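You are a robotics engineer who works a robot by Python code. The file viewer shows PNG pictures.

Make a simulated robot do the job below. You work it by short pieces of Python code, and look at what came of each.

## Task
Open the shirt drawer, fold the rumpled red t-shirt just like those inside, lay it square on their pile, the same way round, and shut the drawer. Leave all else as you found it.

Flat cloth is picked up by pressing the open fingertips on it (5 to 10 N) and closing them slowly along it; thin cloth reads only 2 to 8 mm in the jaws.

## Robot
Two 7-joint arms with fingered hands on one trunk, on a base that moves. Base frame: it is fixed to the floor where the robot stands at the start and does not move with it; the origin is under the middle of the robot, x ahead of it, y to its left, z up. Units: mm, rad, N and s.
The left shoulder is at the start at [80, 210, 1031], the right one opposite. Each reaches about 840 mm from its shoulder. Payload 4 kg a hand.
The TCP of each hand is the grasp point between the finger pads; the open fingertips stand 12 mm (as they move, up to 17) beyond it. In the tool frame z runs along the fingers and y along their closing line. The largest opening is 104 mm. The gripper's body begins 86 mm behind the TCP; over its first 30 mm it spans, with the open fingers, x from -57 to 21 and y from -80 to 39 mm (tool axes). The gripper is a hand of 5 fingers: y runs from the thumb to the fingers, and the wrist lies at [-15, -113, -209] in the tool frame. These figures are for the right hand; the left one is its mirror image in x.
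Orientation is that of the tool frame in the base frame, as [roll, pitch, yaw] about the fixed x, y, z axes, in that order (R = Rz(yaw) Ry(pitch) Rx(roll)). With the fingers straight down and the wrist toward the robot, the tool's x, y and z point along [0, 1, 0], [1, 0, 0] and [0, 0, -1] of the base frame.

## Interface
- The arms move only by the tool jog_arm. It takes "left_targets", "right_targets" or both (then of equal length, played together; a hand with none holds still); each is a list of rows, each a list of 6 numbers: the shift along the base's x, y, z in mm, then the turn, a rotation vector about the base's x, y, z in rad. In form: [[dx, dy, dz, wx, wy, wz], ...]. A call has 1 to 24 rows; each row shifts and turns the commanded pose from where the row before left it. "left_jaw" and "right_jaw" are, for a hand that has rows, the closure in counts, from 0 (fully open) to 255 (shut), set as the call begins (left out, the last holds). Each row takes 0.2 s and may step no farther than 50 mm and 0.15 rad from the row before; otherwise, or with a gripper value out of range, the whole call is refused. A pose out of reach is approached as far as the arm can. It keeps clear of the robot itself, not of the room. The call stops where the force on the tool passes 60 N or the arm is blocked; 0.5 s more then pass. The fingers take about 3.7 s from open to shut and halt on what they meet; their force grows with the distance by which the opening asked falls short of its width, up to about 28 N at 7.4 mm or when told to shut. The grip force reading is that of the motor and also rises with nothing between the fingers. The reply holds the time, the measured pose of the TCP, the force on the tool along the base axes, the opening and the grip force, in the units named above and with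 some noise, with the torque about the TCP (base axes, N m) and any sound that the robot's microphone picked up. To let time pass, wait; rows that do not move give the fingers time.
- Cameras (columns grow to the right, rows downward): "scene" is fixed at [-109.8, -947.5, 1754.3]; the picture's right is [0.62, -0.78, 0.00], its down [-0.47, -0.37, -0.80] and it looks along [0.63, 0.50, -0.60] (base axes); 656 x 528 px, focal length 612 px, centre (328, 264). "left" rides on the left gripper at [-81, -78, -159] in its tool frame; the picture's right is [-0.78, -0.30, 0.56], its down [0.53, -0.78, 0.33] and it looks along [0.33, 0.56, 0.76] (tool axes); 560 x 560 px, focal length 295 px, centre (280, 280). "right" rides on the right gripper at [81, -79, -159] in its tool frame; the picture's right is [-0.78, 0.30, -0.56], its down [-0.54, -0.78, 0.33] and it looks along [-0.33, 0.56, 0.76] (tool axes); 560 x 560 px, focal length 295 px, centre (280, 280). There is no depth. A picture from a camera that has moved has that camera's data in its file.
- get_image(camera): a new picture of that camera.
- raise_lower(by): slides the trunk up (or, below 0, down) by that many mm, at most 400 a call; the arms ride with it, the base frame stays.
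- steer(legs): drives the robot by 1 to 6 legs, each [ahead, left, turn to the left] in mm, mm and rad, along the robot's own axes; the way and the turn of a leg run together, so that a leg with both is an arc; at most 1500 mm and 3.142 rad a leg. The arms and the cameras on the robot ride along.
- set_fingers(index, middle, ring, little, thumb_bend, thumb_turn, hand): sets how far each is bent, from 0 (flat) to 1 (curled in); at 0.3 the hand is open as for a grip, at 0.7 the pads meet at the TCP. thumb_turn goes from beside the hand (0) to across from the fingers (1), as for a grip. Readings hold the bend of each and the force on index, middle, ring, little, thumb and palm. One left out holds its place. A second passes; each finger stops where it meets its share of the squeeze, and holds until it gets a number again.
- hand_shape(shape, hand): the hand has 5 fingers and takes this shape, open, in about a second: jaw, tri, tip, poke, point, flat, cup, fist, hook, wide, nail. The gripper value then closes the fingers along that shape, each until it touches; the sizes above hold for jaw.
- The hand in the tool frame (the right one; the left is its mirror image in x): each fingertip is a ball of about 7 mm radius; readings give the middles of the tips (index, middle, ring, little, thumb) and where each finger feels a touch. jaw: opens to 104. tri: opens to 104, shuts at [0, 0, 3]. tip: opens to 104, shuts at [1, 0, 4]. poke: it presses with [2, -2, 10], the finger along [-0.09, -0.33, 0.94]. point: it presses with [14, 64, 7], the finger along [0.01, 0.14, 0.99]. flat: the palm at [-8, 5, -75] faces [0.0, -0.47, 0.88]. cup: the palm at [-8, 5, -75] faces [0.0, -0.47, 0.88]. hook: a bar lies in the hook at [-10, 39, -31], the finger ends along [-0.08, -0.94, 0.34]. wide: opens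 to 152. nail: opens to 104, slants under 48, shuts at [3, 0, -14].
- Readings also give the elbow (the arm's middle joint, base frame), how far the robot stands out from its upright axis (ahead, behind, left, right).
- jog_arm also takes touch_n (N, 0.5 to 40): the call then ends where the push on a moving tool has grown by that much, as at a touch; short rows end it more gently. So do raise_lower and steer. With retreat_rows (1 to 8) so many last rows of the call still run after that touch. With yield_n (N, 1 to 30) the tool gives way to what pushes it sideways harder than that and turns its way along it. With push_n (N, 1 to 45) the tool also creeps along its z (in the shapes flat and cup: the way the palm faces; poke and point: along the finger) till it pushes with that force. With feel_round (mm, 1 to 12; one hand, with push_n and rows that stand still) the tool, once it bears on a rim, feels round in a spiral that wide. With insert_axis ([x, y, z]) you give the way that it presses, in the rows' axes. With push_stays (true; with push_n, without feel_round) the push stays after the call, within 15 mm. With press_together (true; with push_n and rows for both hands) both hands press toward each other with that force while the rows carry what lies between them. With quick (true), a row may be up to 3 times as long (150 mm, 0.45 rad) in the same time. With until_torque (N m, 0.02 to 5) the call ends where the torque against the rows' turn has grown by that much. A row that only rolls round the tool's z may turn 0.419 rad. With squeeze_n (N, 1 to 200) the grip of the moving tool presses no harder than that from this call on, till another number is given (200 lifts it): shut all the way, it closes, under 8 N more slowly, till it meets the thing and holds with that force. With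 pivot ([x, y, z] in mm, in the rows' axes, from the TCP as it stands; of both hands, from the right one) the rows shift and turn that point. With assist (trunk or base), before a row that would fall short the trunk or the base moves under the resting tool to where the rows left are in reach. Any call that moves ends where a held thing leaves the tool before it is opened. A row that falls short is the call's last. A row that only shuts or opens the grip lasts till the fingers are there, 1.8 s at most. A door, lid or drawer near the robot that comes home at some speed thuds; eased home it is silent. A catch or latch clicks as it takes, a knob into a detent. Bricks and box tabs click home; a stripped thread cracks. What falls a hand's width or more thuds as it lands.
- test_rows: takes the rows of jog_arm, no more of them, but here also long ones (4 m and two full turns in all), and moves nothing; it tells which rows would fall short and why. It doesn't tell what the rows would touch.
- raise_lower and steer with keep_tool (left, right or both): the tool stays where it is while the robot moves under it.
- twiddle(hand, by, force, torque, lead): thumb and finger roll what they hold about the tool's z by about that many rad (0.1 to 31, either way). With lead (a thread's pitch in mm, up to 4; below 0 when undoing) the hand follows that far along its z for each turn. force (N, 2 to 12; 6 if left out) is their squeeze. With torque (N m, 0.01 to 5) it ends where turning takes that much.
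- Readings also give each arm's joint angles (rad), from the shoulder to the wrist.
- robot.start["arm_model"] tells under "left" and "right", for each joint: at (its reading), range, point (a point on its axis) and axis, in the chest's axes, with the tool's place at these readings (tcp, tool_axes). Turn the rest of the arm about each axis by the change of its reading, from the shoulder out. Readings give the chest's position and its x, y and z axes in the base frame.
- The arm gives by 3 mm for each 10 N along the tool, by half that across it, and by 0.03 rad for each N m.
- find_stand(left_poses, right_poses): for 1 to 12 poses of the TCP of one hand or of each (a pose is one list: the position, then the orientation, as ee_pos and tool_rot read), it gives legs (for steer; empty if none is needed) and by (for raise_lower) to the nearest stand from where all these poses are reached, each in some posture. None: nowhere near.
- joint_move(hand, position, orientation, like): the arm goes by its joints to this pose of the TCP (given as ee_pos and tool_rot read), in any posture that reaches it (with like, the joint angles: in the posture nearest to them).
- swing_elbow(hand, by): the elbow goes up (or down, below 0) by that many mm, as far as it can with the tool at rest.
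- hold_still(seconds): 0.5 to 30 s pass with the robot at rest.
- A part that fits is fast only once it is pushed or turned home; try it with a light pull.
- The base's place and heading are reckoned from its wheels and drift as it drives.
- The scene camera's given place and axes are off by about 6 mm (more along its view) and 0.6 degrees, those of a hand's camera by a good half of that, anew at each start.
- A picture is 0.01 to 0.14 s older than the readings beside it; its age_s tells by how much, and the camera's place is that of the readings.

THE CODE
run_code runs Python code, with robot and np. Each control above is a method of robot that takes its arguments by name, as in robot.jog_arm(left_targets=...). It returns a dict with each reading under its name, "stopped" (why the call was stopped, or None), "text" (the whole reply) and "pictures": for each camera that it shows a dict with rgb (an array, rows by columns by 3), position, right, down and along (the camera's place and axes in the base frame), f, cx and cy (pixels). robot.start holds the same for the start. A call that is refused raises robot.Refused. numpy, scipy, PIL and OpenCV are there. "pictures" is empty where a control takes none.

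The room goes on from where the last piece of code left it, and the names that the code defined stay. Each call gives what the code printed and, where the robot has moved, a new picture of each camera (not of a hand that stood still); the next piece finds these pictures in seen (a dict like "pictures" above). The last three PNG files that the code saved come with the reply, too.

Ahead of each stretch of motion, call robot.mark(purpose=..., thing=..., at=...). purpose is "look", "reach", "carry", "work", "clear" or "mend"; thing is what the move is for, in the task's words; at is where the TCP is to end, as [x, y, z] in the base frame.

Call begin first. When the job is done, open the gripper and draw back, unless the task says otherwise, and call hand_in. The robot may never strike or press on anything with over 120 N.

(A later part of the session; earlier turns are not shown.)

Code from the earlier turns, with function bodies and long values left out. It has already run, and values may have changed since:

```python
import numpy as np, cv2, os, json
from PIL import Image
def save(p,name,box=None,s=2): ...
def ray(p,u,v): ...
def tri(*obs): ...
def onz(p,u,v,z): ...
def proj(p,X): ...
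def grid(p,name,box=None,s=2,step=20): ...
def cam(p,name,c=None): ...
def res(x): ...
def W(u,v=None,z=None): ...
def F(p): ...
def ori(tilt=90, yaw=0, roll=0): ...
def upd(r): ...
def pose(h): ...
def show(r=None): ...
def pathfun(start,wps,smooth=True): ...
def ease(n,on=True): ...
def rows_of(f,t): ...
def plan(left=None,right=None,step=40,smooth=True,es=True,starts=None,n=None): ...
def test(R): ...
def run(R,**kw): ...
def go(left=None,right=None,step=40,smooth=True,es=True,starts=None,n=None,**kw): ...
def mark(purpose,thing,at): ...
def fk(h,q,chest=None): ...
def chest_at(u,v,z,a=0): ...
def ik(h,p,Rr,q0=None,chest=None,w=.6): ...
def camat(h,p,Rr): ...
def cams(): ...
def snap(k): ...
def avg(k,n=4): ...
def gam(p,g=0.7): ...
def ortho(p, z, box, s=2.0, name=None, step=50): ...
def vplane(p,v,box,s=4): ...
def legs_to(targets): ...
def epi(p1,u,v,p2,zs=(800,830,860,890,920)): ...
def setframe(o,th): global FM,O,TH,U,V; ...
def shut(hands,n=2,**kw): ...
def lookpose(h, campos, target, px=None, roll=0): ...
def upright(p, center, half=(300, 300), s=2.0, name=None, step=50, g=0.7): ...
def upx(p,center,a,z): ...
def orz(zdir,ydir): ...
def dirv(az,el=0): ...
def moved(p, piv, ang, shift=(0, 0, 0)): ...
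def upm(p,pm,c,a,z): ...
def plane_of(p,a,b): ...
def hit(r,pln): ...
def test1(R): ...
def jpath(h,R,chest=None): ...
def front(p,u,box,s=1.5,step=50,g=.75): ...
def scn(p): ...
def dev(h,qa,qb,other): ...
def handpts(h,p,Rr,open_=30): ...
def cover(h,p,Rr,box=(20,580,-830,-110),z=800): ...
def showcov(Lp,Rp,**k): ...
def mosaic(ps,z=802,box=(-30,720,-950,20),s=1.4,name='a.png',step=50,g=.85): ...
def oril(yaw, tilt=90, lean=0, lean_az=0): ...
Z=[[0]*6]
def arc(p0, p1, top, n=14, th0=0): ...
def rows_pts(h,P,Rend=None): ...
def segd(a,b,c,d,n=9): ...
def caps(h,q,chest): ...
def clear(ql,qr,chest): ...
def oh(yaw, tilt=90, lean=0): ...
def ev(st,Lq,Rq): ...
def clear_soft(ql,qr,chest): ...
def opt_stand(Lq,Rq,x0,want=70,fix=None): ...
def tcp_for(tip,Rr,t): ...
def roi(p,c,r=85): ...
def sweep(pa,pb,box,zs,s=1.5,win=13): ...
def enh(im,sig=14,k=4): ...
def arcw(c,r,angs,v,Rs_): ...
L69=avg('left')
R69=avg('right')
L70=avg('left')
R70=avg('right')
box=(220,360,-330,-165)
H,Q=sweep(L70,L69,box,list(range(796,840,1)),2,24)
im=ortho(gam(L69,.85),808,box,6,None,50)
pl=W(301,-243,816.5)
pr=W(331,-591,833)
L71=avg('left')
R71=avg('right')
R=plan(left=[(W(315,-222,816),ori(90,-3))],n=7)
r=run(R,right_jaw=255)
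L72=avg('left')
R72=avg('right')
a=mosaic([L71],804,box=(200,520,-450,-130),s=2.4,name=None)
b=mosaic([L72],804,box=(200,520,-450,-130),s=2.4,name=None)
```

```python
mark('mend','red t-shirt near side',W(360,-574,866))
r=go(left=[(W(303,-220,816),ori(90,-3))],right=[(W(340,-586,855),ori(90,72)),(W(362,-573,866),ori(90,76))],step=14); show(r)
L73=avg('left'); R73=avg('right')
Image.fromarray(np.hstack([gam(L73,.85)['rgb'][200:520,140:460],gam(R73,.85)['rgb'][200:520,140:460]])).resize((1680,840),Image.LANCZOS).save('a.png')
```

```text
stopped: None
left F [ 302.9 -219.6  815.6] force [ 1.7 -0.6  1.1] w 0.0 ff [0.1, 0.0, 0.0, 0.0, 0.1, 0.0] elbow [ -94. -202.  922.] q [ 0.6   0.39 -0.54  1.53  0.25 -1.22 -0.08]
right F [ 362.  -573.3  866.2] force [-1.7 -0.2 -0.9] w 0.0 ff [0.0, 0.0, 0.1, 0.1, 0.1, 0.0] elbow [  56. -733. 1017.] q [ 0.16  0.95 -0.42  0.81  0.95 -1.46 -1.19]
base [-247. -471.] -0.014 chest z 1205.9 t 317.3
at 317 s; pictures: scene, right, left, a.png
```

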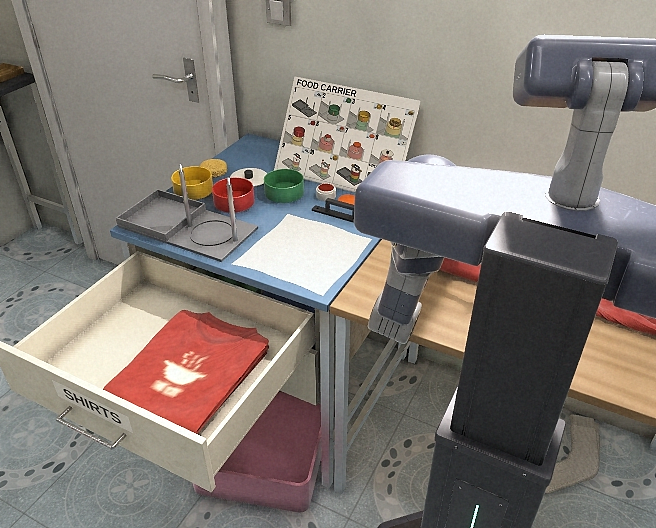

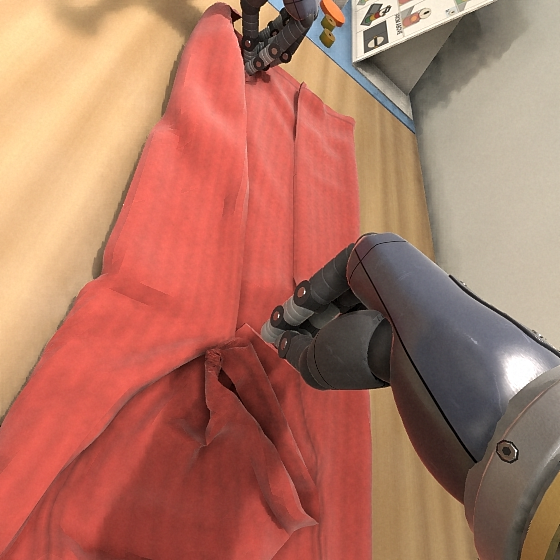

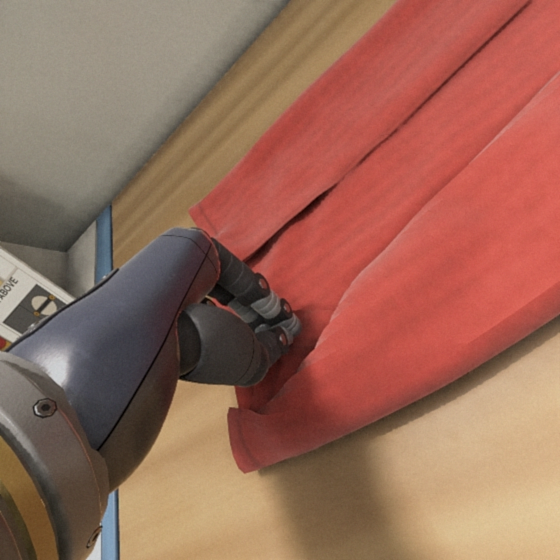

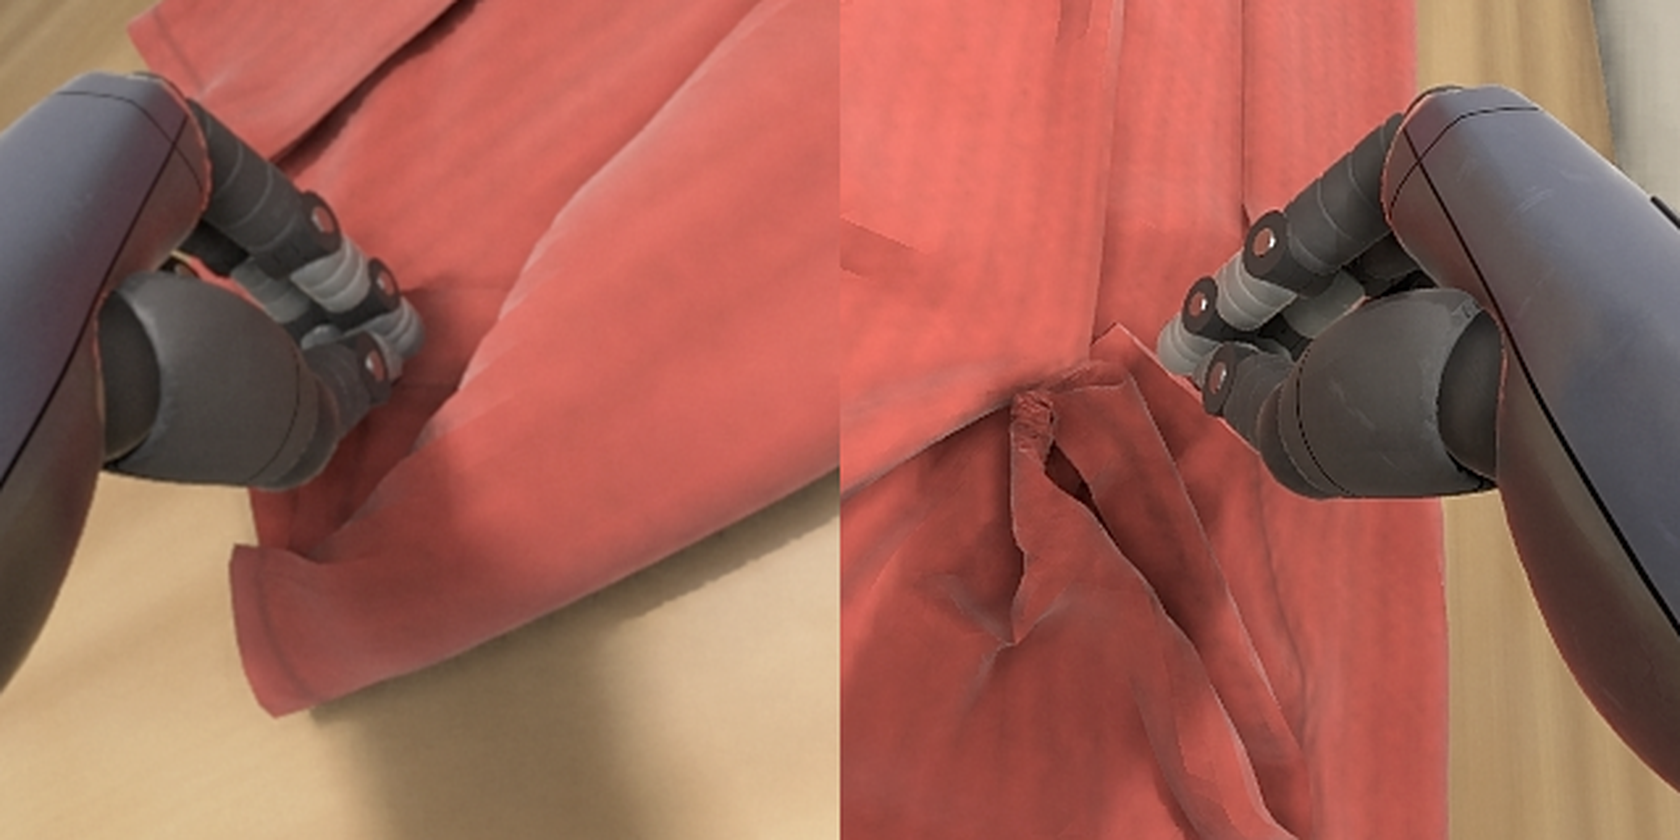

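```python
ortho(gam(R73,.8),824,(270,430,-700,-520),6,'a.png',10)
mosaic([L73],804,box=(200,520,-450,-130),s=2.8,name='b.png');
```

```text
at 317 s; pictures: a.png, b.png
```

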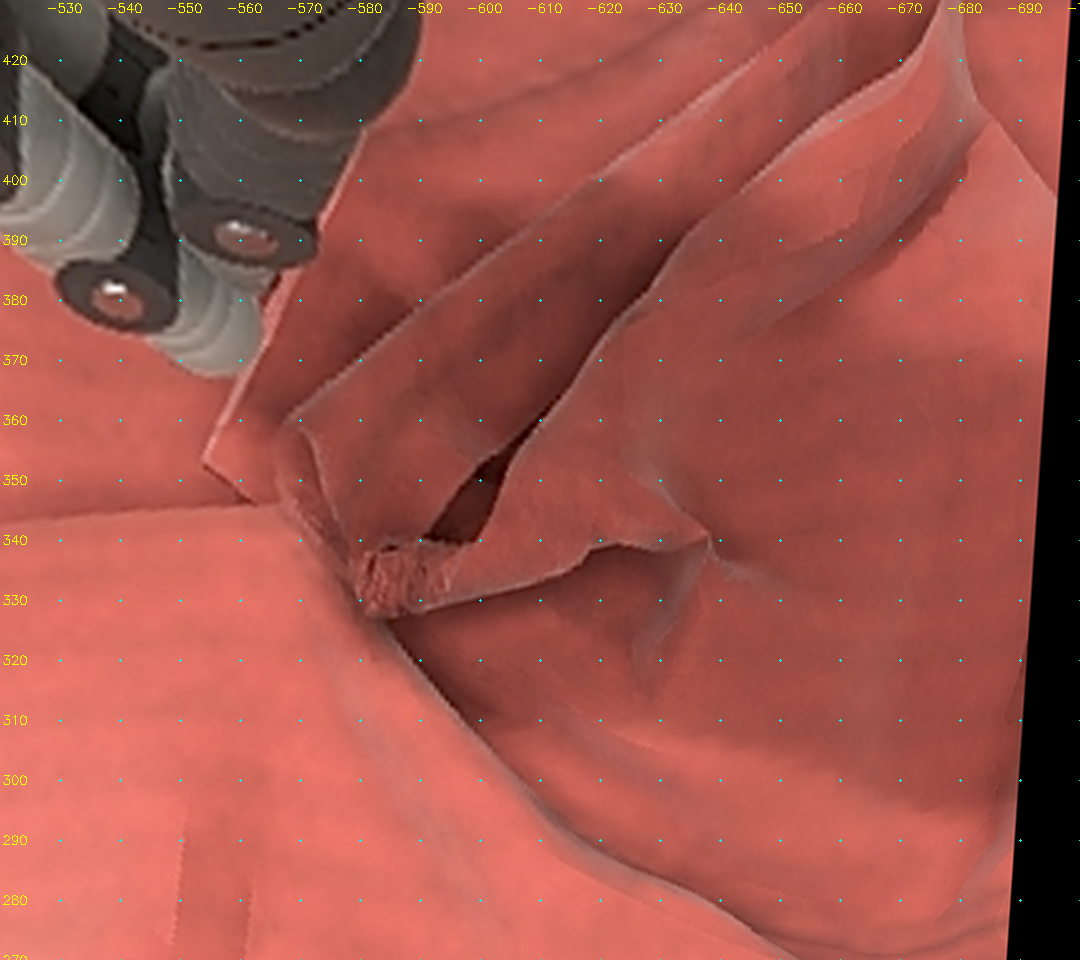

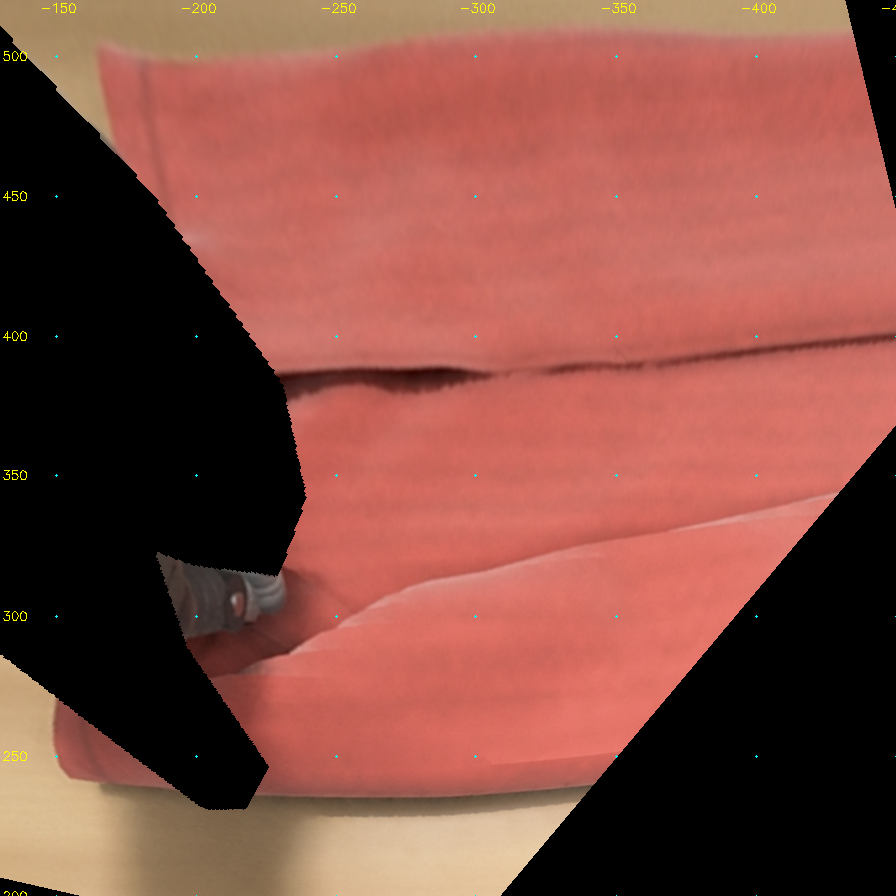

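```python
mark('mend','red t-shirt near side',W(338,-592,828))
r=go(left=[(W(303,-220,818.3),ori(90,-3))],right=[(W(340,-590,855),ori(90,54)),(W(338,-592,828),ori(90,48))],step=22,right_jaw=192)
R=plan(left=[(W(308,-198,818.3),ori(90,0))],n=7); R['right']=np.zeros((7,6))
r=run(R,right_jaw=255); show(r)
L74=avg('left'); R74=avg('right')
Image.fromarray(np.hstack([gam(L74,.85)['rgb'][200:520,140:460],gam(R74,.85)['rgb'][200:520,140:460]])).resize((1680,840),Image.LANCZOS).save('a.png')
mosaic([L74],804,box=(200,520,-450,-130),s=2.8,name='b.png');
```

```text
stopped: None
left F [ 307.5 -198.2  818.4] force [-0.2 -2.3 -0.8] w 0.0 ff [0.1, 0.0, 0.1, 0.1, 0.0, 0.0] elbow [ -90. -197.  923.] q [ 0.61  0.41 -0.52  1.51  0.24 -1.22 -0.06]
right F [ 338.2 -591.4  827.5] force [-0.8  1.   0.1] w 0.0 ff [0.0, 0.1, 0.0, 0.0, 0.0, 0.0] elbow [ -13. -738.  956.] q [ 0.26  0.65 -0.46  1.19  0.68 -1.28 -0.7 ]
base [-247. -471.] -0.014 chest z 1205.0 t 321.3
at 322 s; pictures: scene, right, left, a.png, b.png
```

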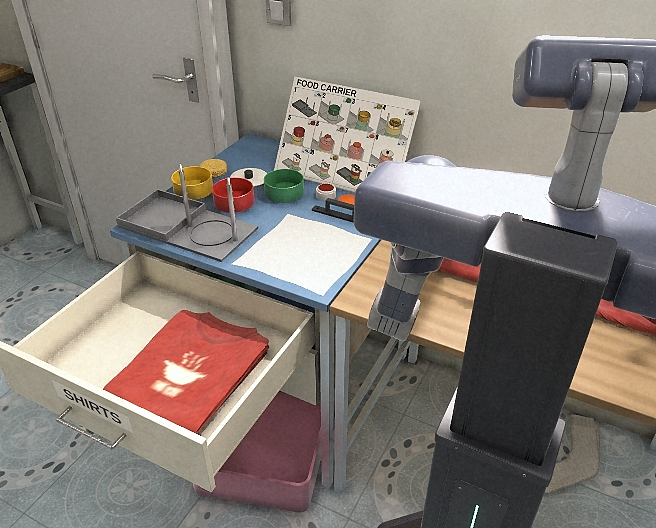

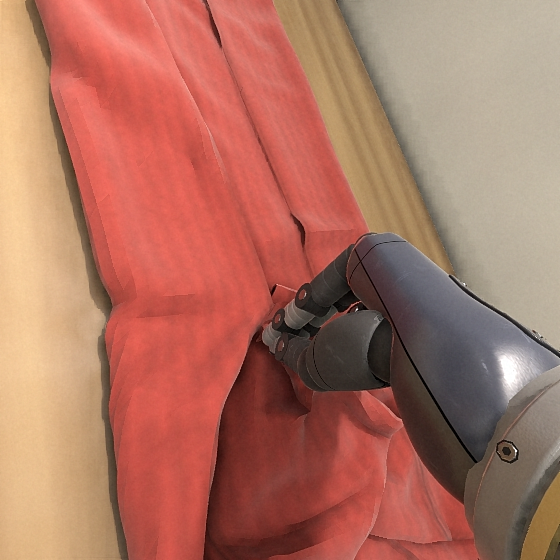

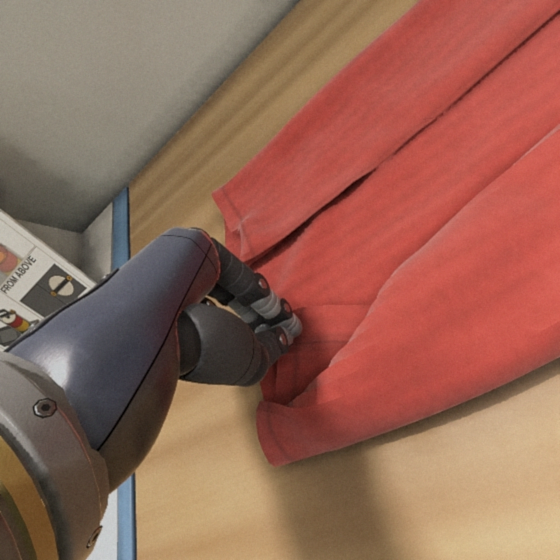

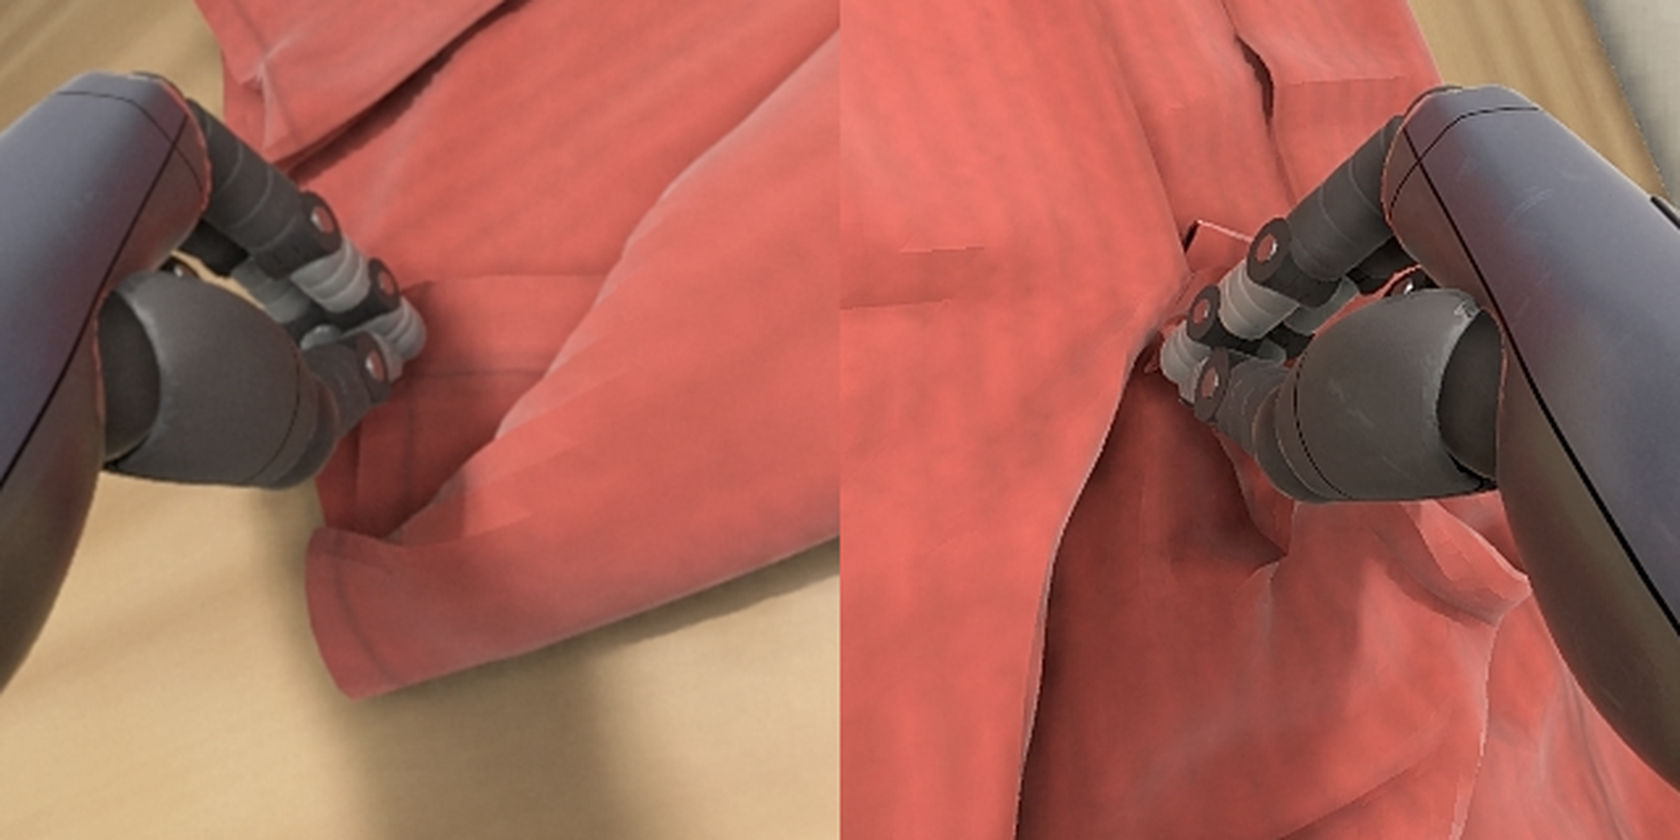

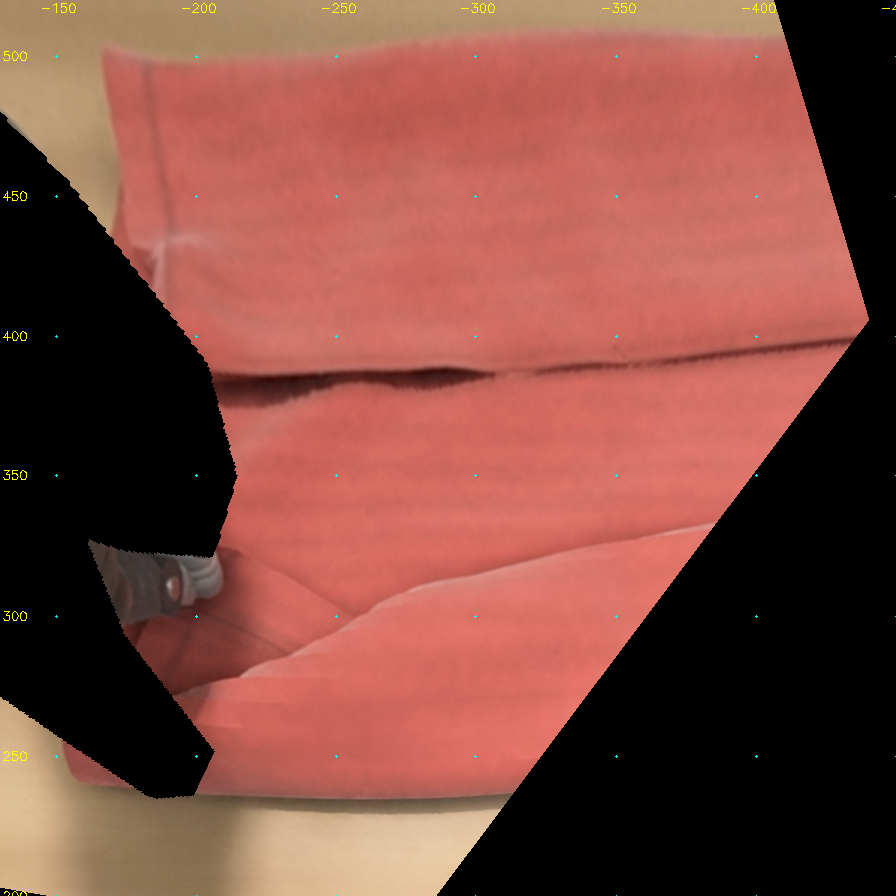

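```python
mark('mend','red t-shirt near side',W(364,-574,862))
r=go(left=[(W(331,-180,818.3),ori(90,6))],right=[(W(345,-587,850),ori(90,48)),(W(364,-574,860),ori(92,48))],step=8); show(r)
L75=avg('left'); R75=avg('right')
Image.fromarray(np.hstack([gam(L75,.85)['rgb'][200:520,140:460],gam(R75,.85)['rgb'][200:520,140:460]])).resize((1680,840),Image.LANCZOS).save('a.png')
mosaic([L75],804,box=(200,520,-450,-130),s=2.8,name='b.png');
```

```text
stopped: None
left F [ 331.4 -179.7  818.6] force [ 0.6 -0.1 -1.9] w 0.0 ff [0.1, 0.1, 0.0, 0.0, 0.0, 0.0] elbow [ -71. -191.  931.] q [ 0.57  0.48 -0.49  1.42  0.19 -1.19  0.05]
right F [ 363.7 -573.4  860.5] force [-1.3  0.2  0.1] w 0.0 ff [0.0, 0.0, 0.0, 0.0, 0.0, 0.1] elbow [  22. -731.  981.] q [ 0.18  0.79 -0.45  1.1   0.68 -1.31 -0.61]
base [-247. -471.] -0.014 chest z 1205.0 t 323.6
at 324 s; pictures: scene, right, left, a.png, b.png
```

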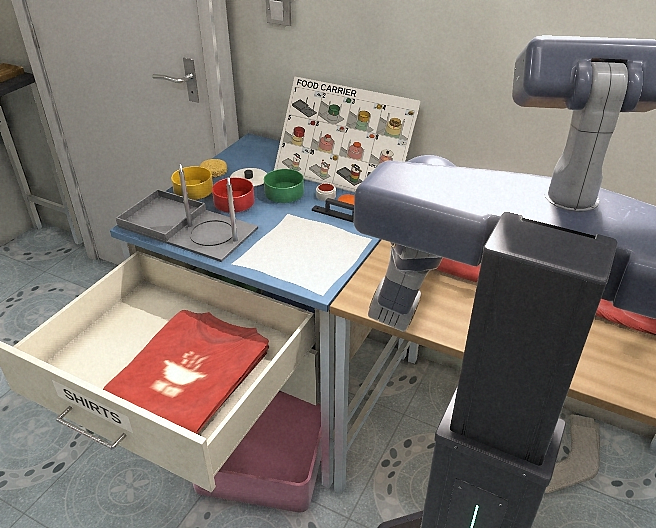

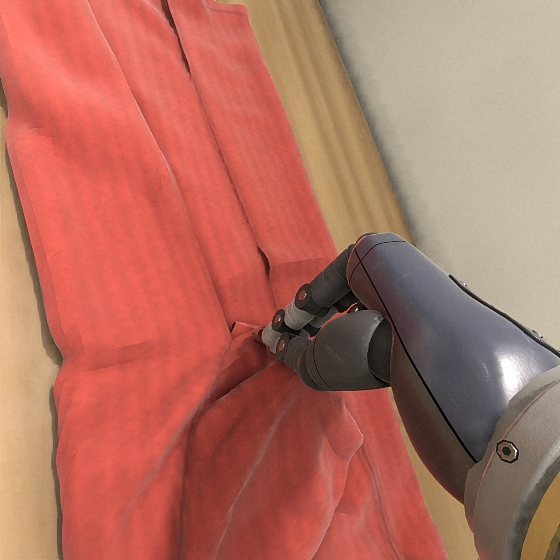

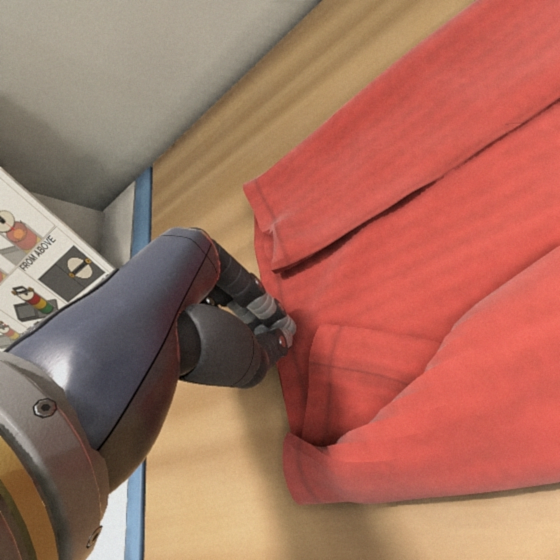

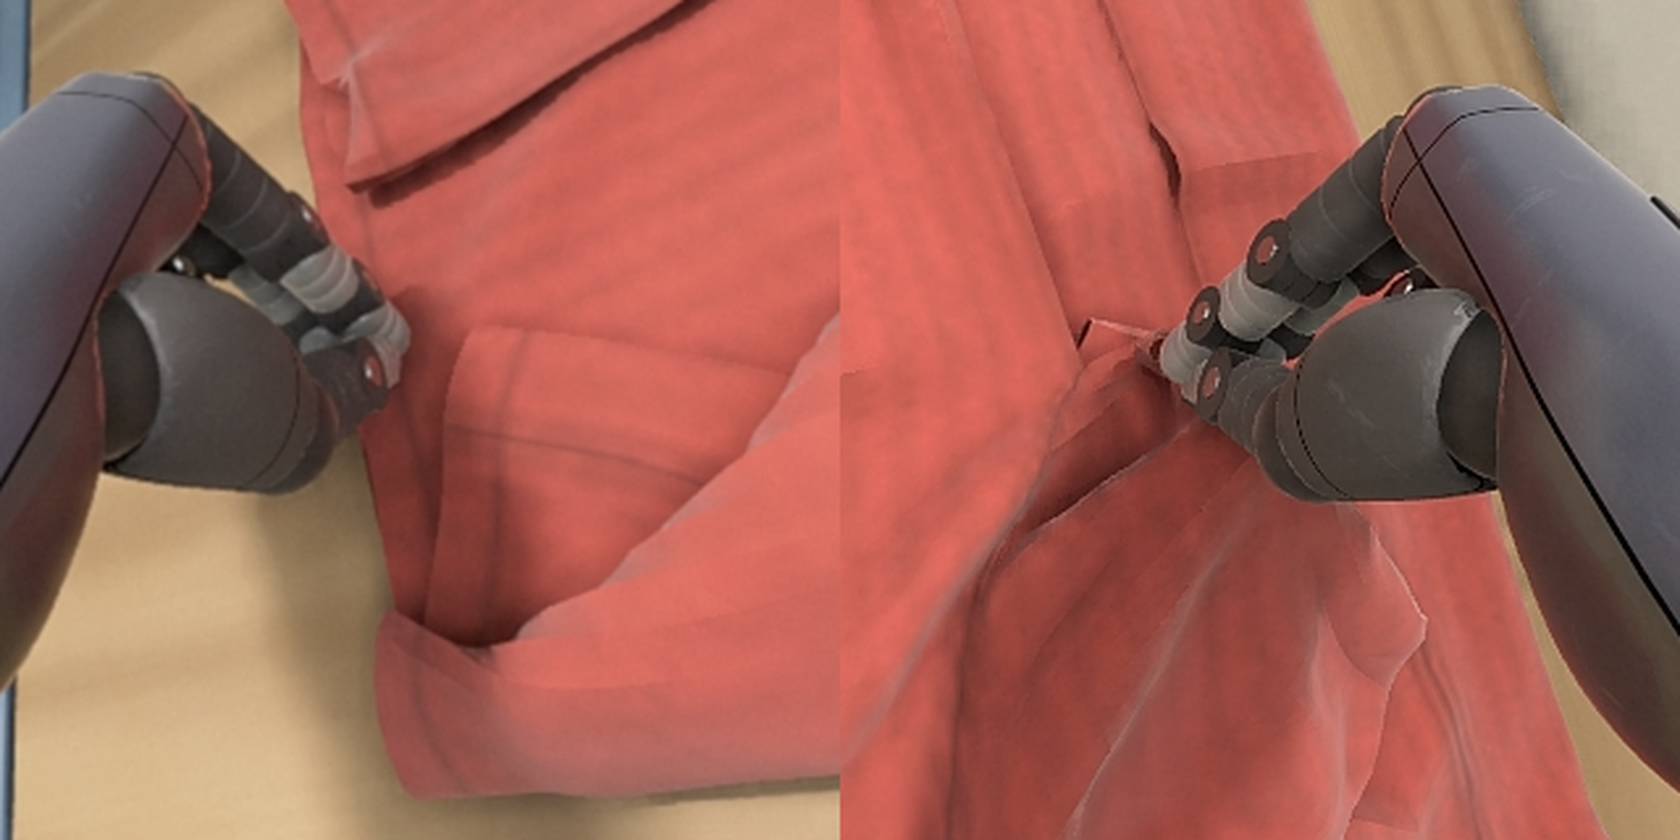

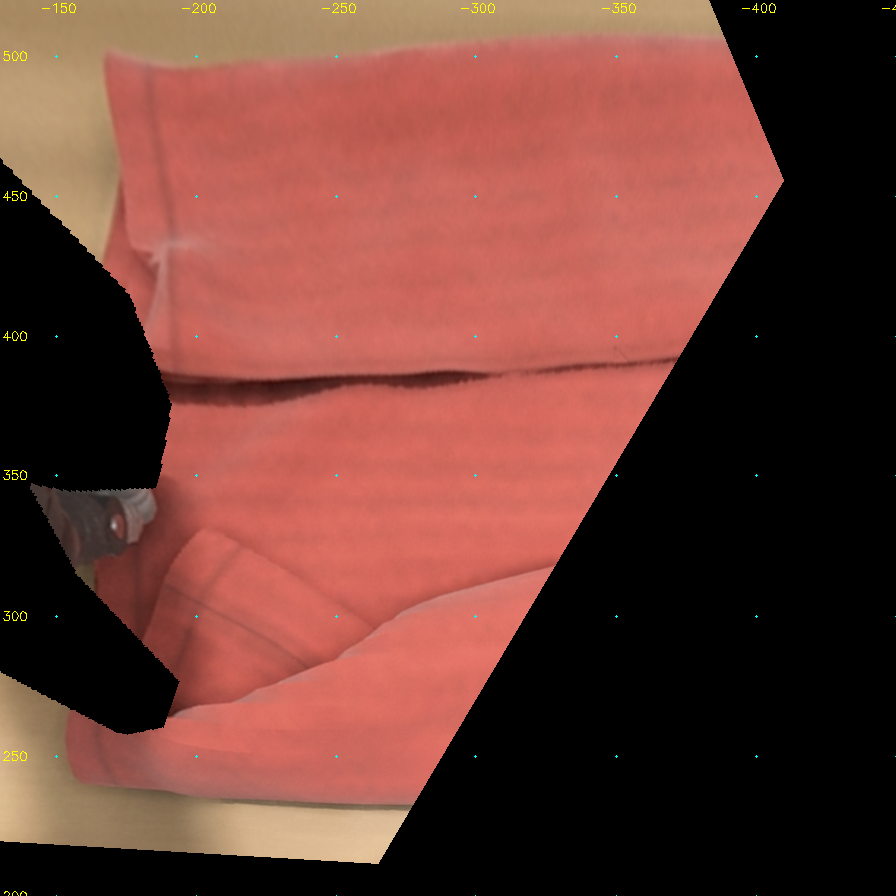

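```python
mark('mend','red t-shirt near side',W(390,-556,832))
r=go(left=[(W(322,-195,830),ori(90,4)),(W(308,-211,826),ori(90,0)),(W(307,-212,817),ori(90,0))],right=[(W(380,-563,850),ori(94,48)),(W(390,-556,832),ori(97,48))],step=9,left_jaw=195)
r=upd(robot.jog_arm(left_targets=Z*6,right_targets=Z*6,left_jaw=255,right_jaw=185))
r=go(left=[(W(312,-206,838),ori(90,0))],right=[(W(392,-553,875),ori(94,50))],step=15); show(r)
L76=avg('left'); R76=avg('right')
Image.fromarray(np.hstack([gam(L76,.85)['rgb'][200:520,140:460],gam(R76,.85)['rgb'][200:520,140:460]])).resize((1680,840),Image.LANCZOS).save('a.png')
mosaic([L76,R76],808,box=(150,600,-900,-80),s=1.8,name='b.png');
```

```text
stopped: None
left F [ 311.8 -205.9  838.4] force [ 0.1 -0.4 -1.3] w 0.0 ff [0.0, 0.0, 0.0, 0.0, 0.0, 0.0] elbow [ -80. -195.  927.] q [ 0.58  0.44 -0.5   1.54  0.25 -1.28 -0.03]
right F [ 391.8 -553.2  875.7] force [-0.7  0.1 -1.9] w 27.7 ff [0.1, 0.0, 0.0, 0.0, 0.0, 0.1] elbow [  57. -716. 1015.] q [ 0.09  0.95 -0.44  0.89  0.7  -1.31 -0.64]
base [-247. -471.] -0.014 chest z 1205.0 t 328.2
at 329 s; pictures: scene, right, left, a.png, b.png
```

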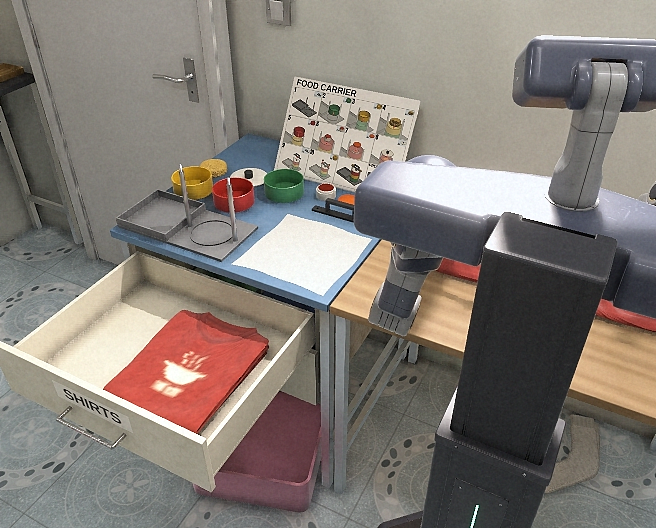

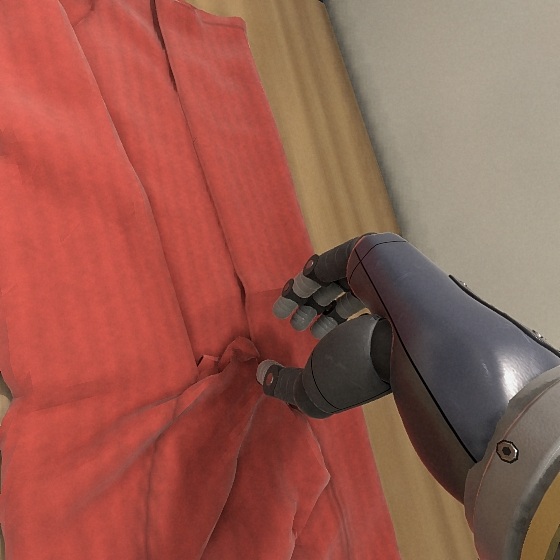

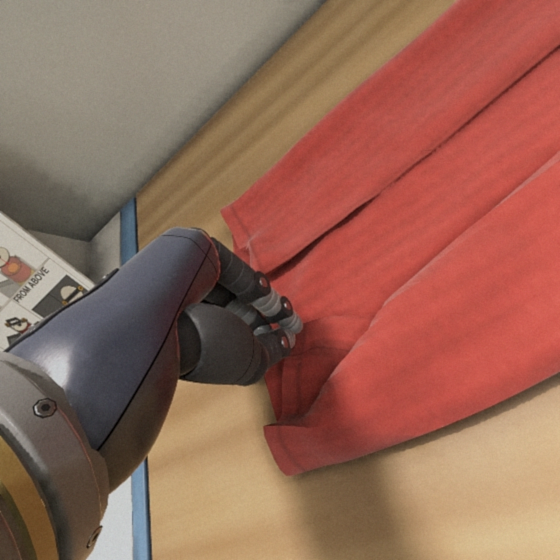

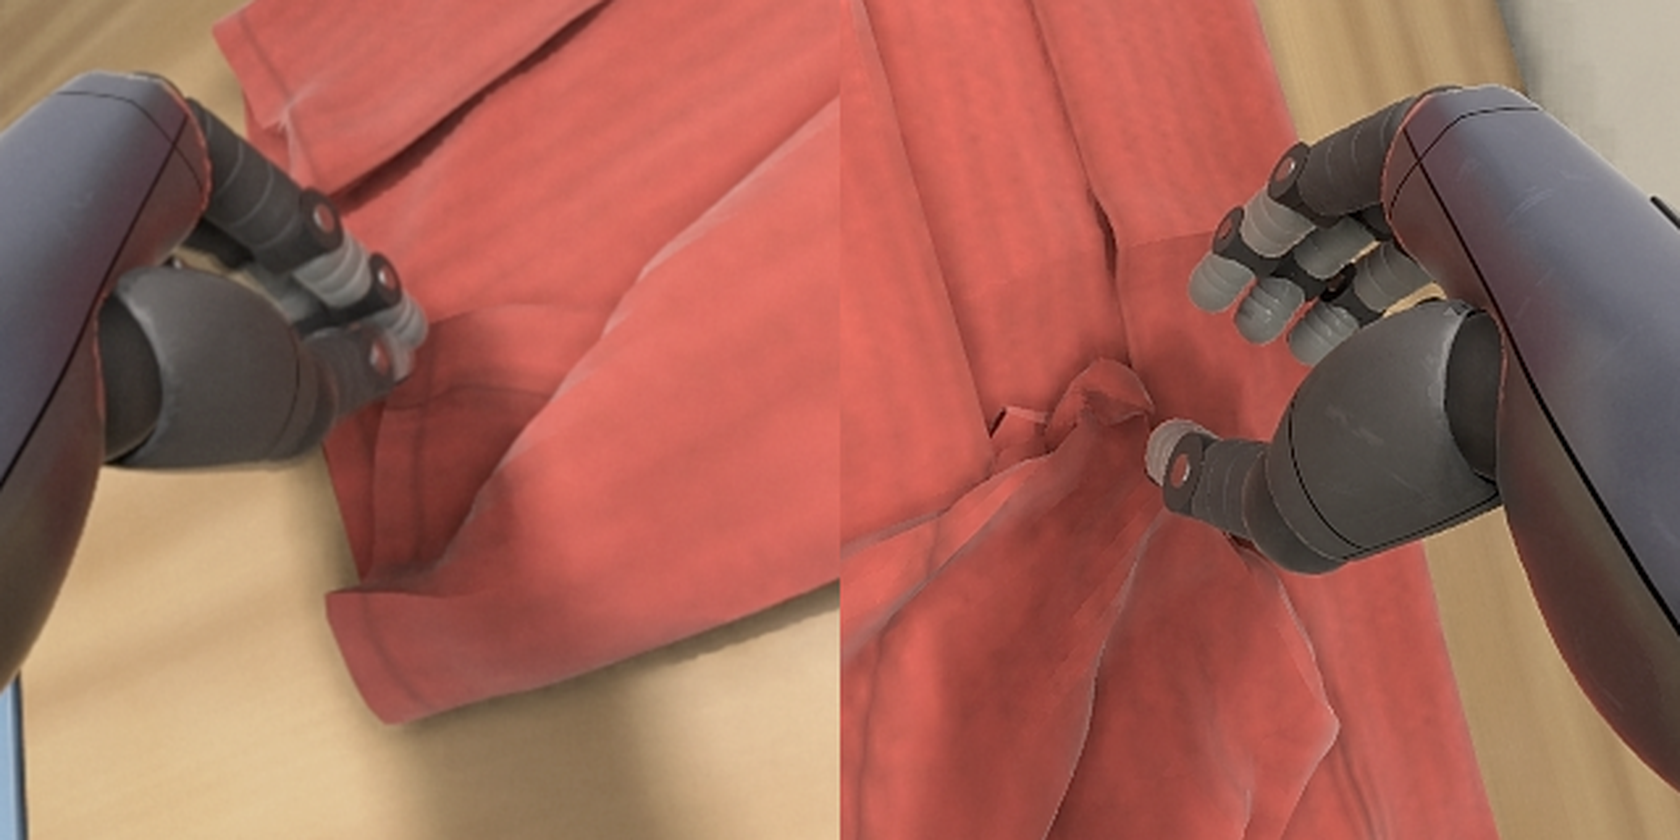

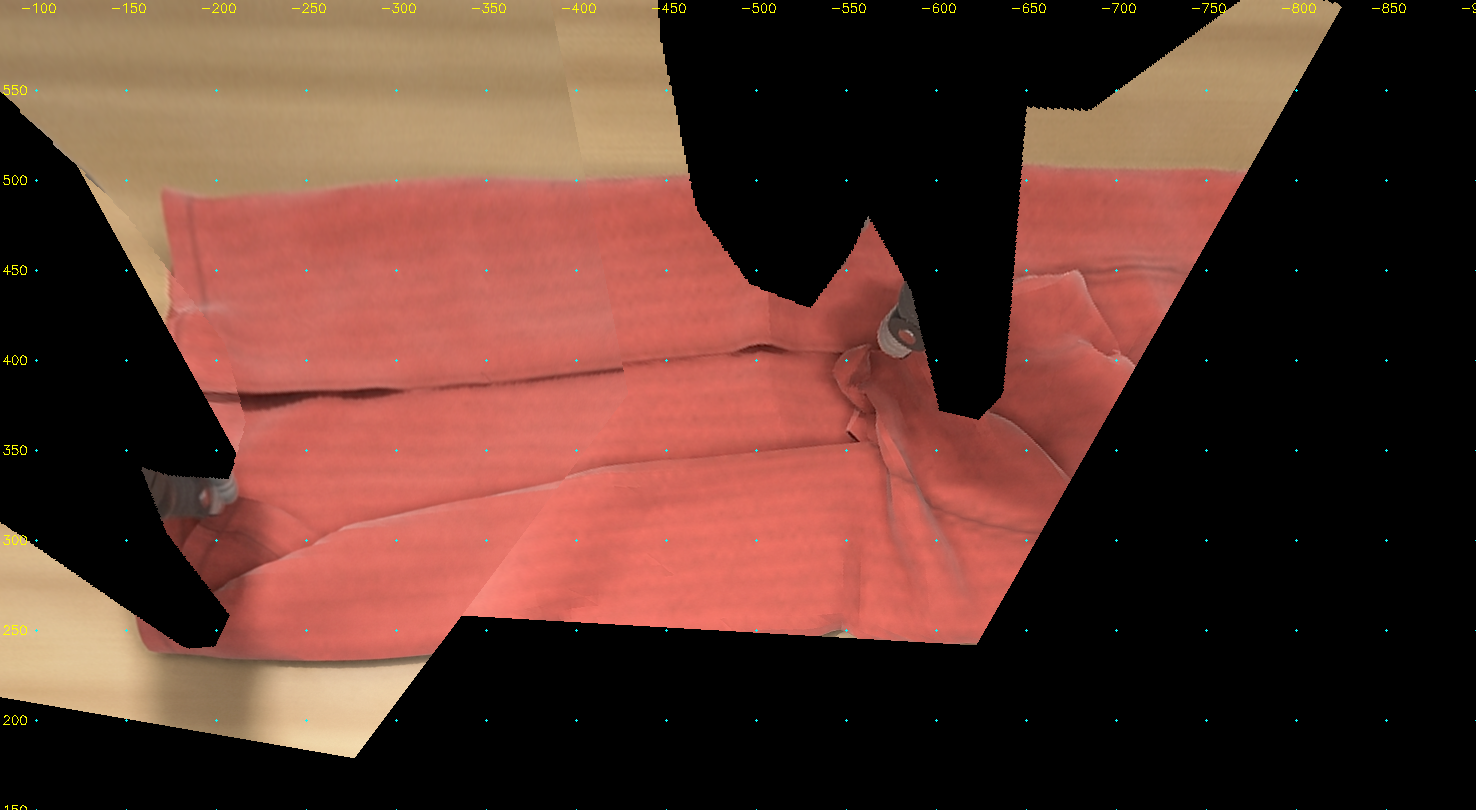

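```python
mark('mend','red t-shirt near side',W(336,-178,832))
r=go(left=[(W(324,-190,840),ori(90,6)),(W(337,-177,830),ori(92,12))],step=10); show(r)
L77=avg('left')
save(gam(L77,.85),'a.png',box=(140,150,540,550),s=2.8)
mosaic([L77],806,box=(200,520,-450,-130),s=2.8,name='b.png');
```

```text
stopped: None
left F [ 337.3 -177.   829.1] force [-1.   0.1  0.5] w 0.0 ff [0.1, 0.1, 0.0, 0.0, 0.0, 0.1] elbow [ -54. -189.  938.] q [ 0.52  0.53 -0.47  1.39  0.14 -1.26  0.17]
right F [ 391.8 -552.9  875.3] force [-1.   0.3 -1. ] w 27.7 ff [0.0, 0.1, 0.0, 0.0, 0.0, 0.0] elbow [  57. -716. 1015.] q [ 0.09  0.95 -0.44  0.89  0.7  -1.31 -0.64]
base [-247. -471.] -0.014 chest z 1205.0 t 331.1
at 331 s; pictures: scene, left, a.png, b.png
```

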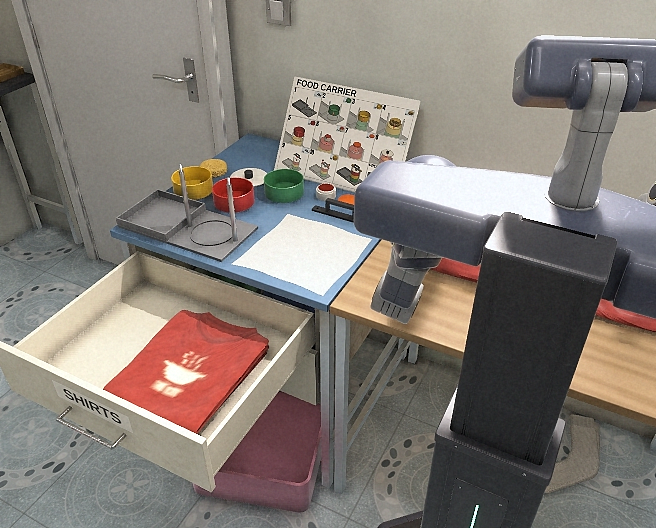

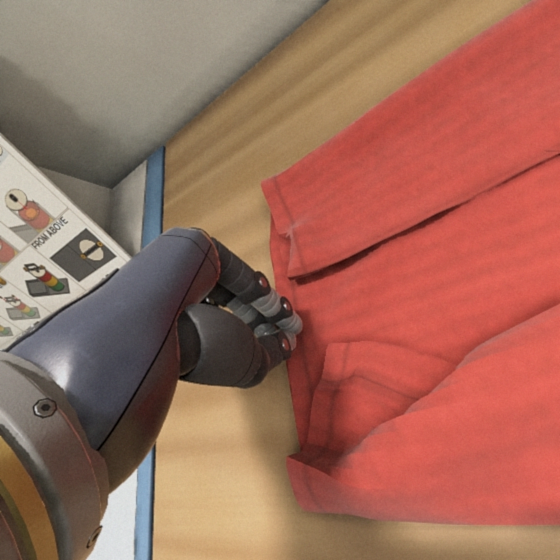

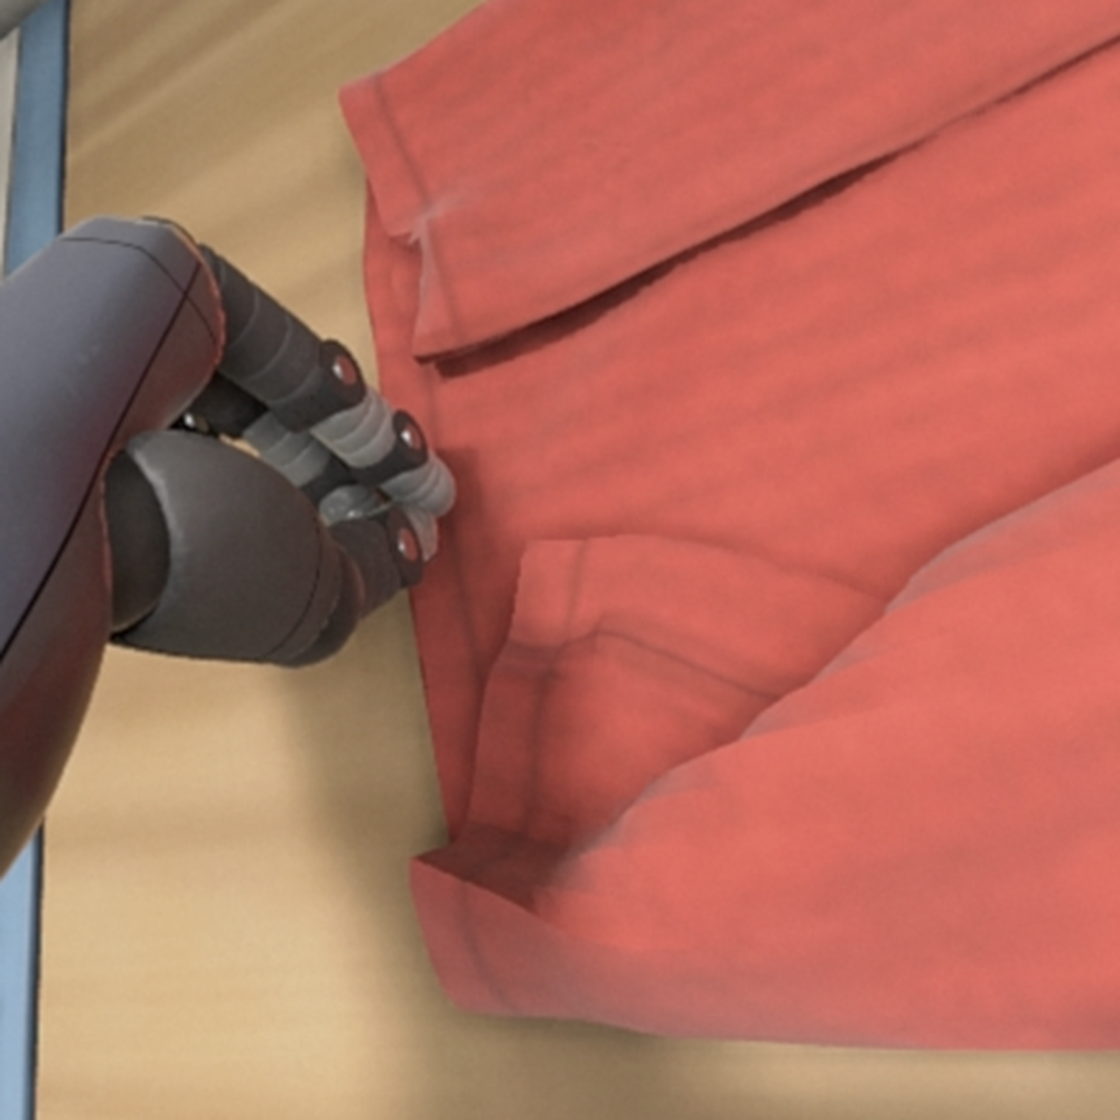

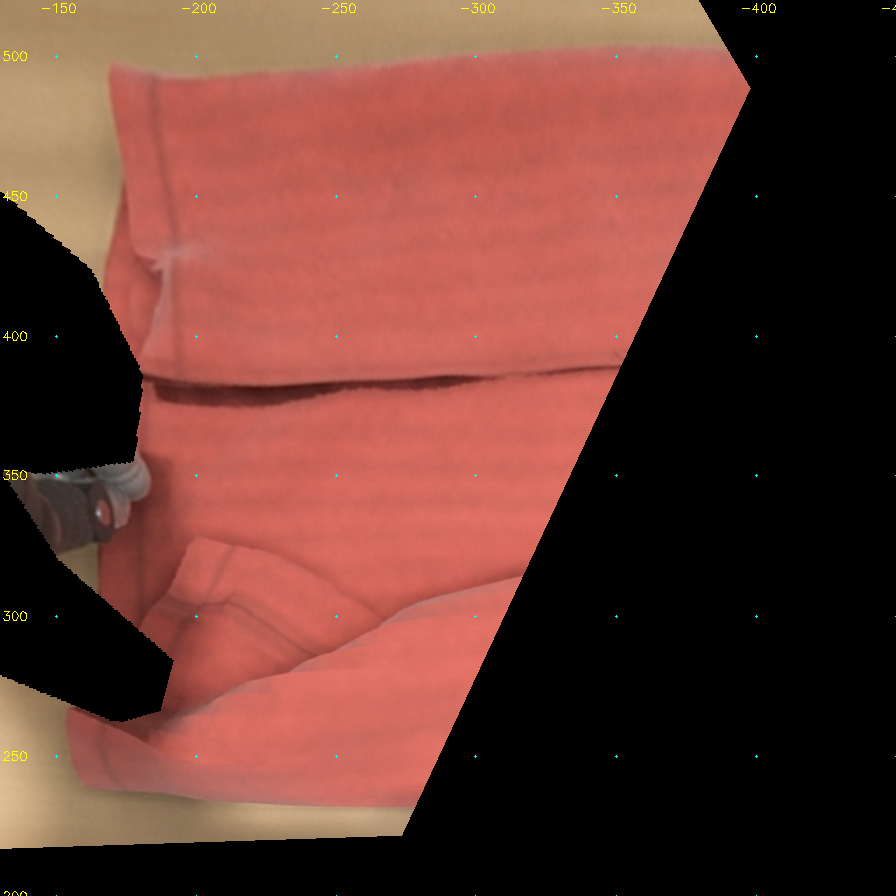

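```python
mark('mend','red t-shirt near side',W(307,-201,816.5))
r=go(left=[(W(315,-195,834),ori(90,-6)),(W(307,-201,827),ori(90,-12)),(W(307,-201,816.5),ori(90,-12))],step=12,left_jaw=195)
r=upd(robot.jog_arm(left_targets=Z*6,left_jaw=255))
r=go(left=[(W(314,-194,840),ori(90,-6))],step=12); show(r)
L78=avg('left')
save(gam(L78,.85),'a.png',box=(140,150,540,550),s=2.8)
```

```text
stopped: None
left F [ 314.3 -194.1  839.9] force [ 1.6 -1.4 -0.8] w 0.0 ff [0.0, 0.0, 0.0, 0.0, 0.0, 0.0] elbow [ -74. -189.  930.] q [ 0.61  0.47 -0.47  1.5   0.35 -1.28 -0.19]
right F [ 391.8 -553.   875.4] force [-0.5  0.6 -0.8] w 27.7 ff [0.1, 0.0, 0.1, 0.1, 0.1, 0.0] elbow [  58. -716. 1015.] q [ 0.09  0.95 -0.44  0.89  0.7  -1.31 -0.64]
base [-247. -471.] -0.014 chest z 1205.0 t 337.6
at 338 s; pictures: scene, left, a.png
```

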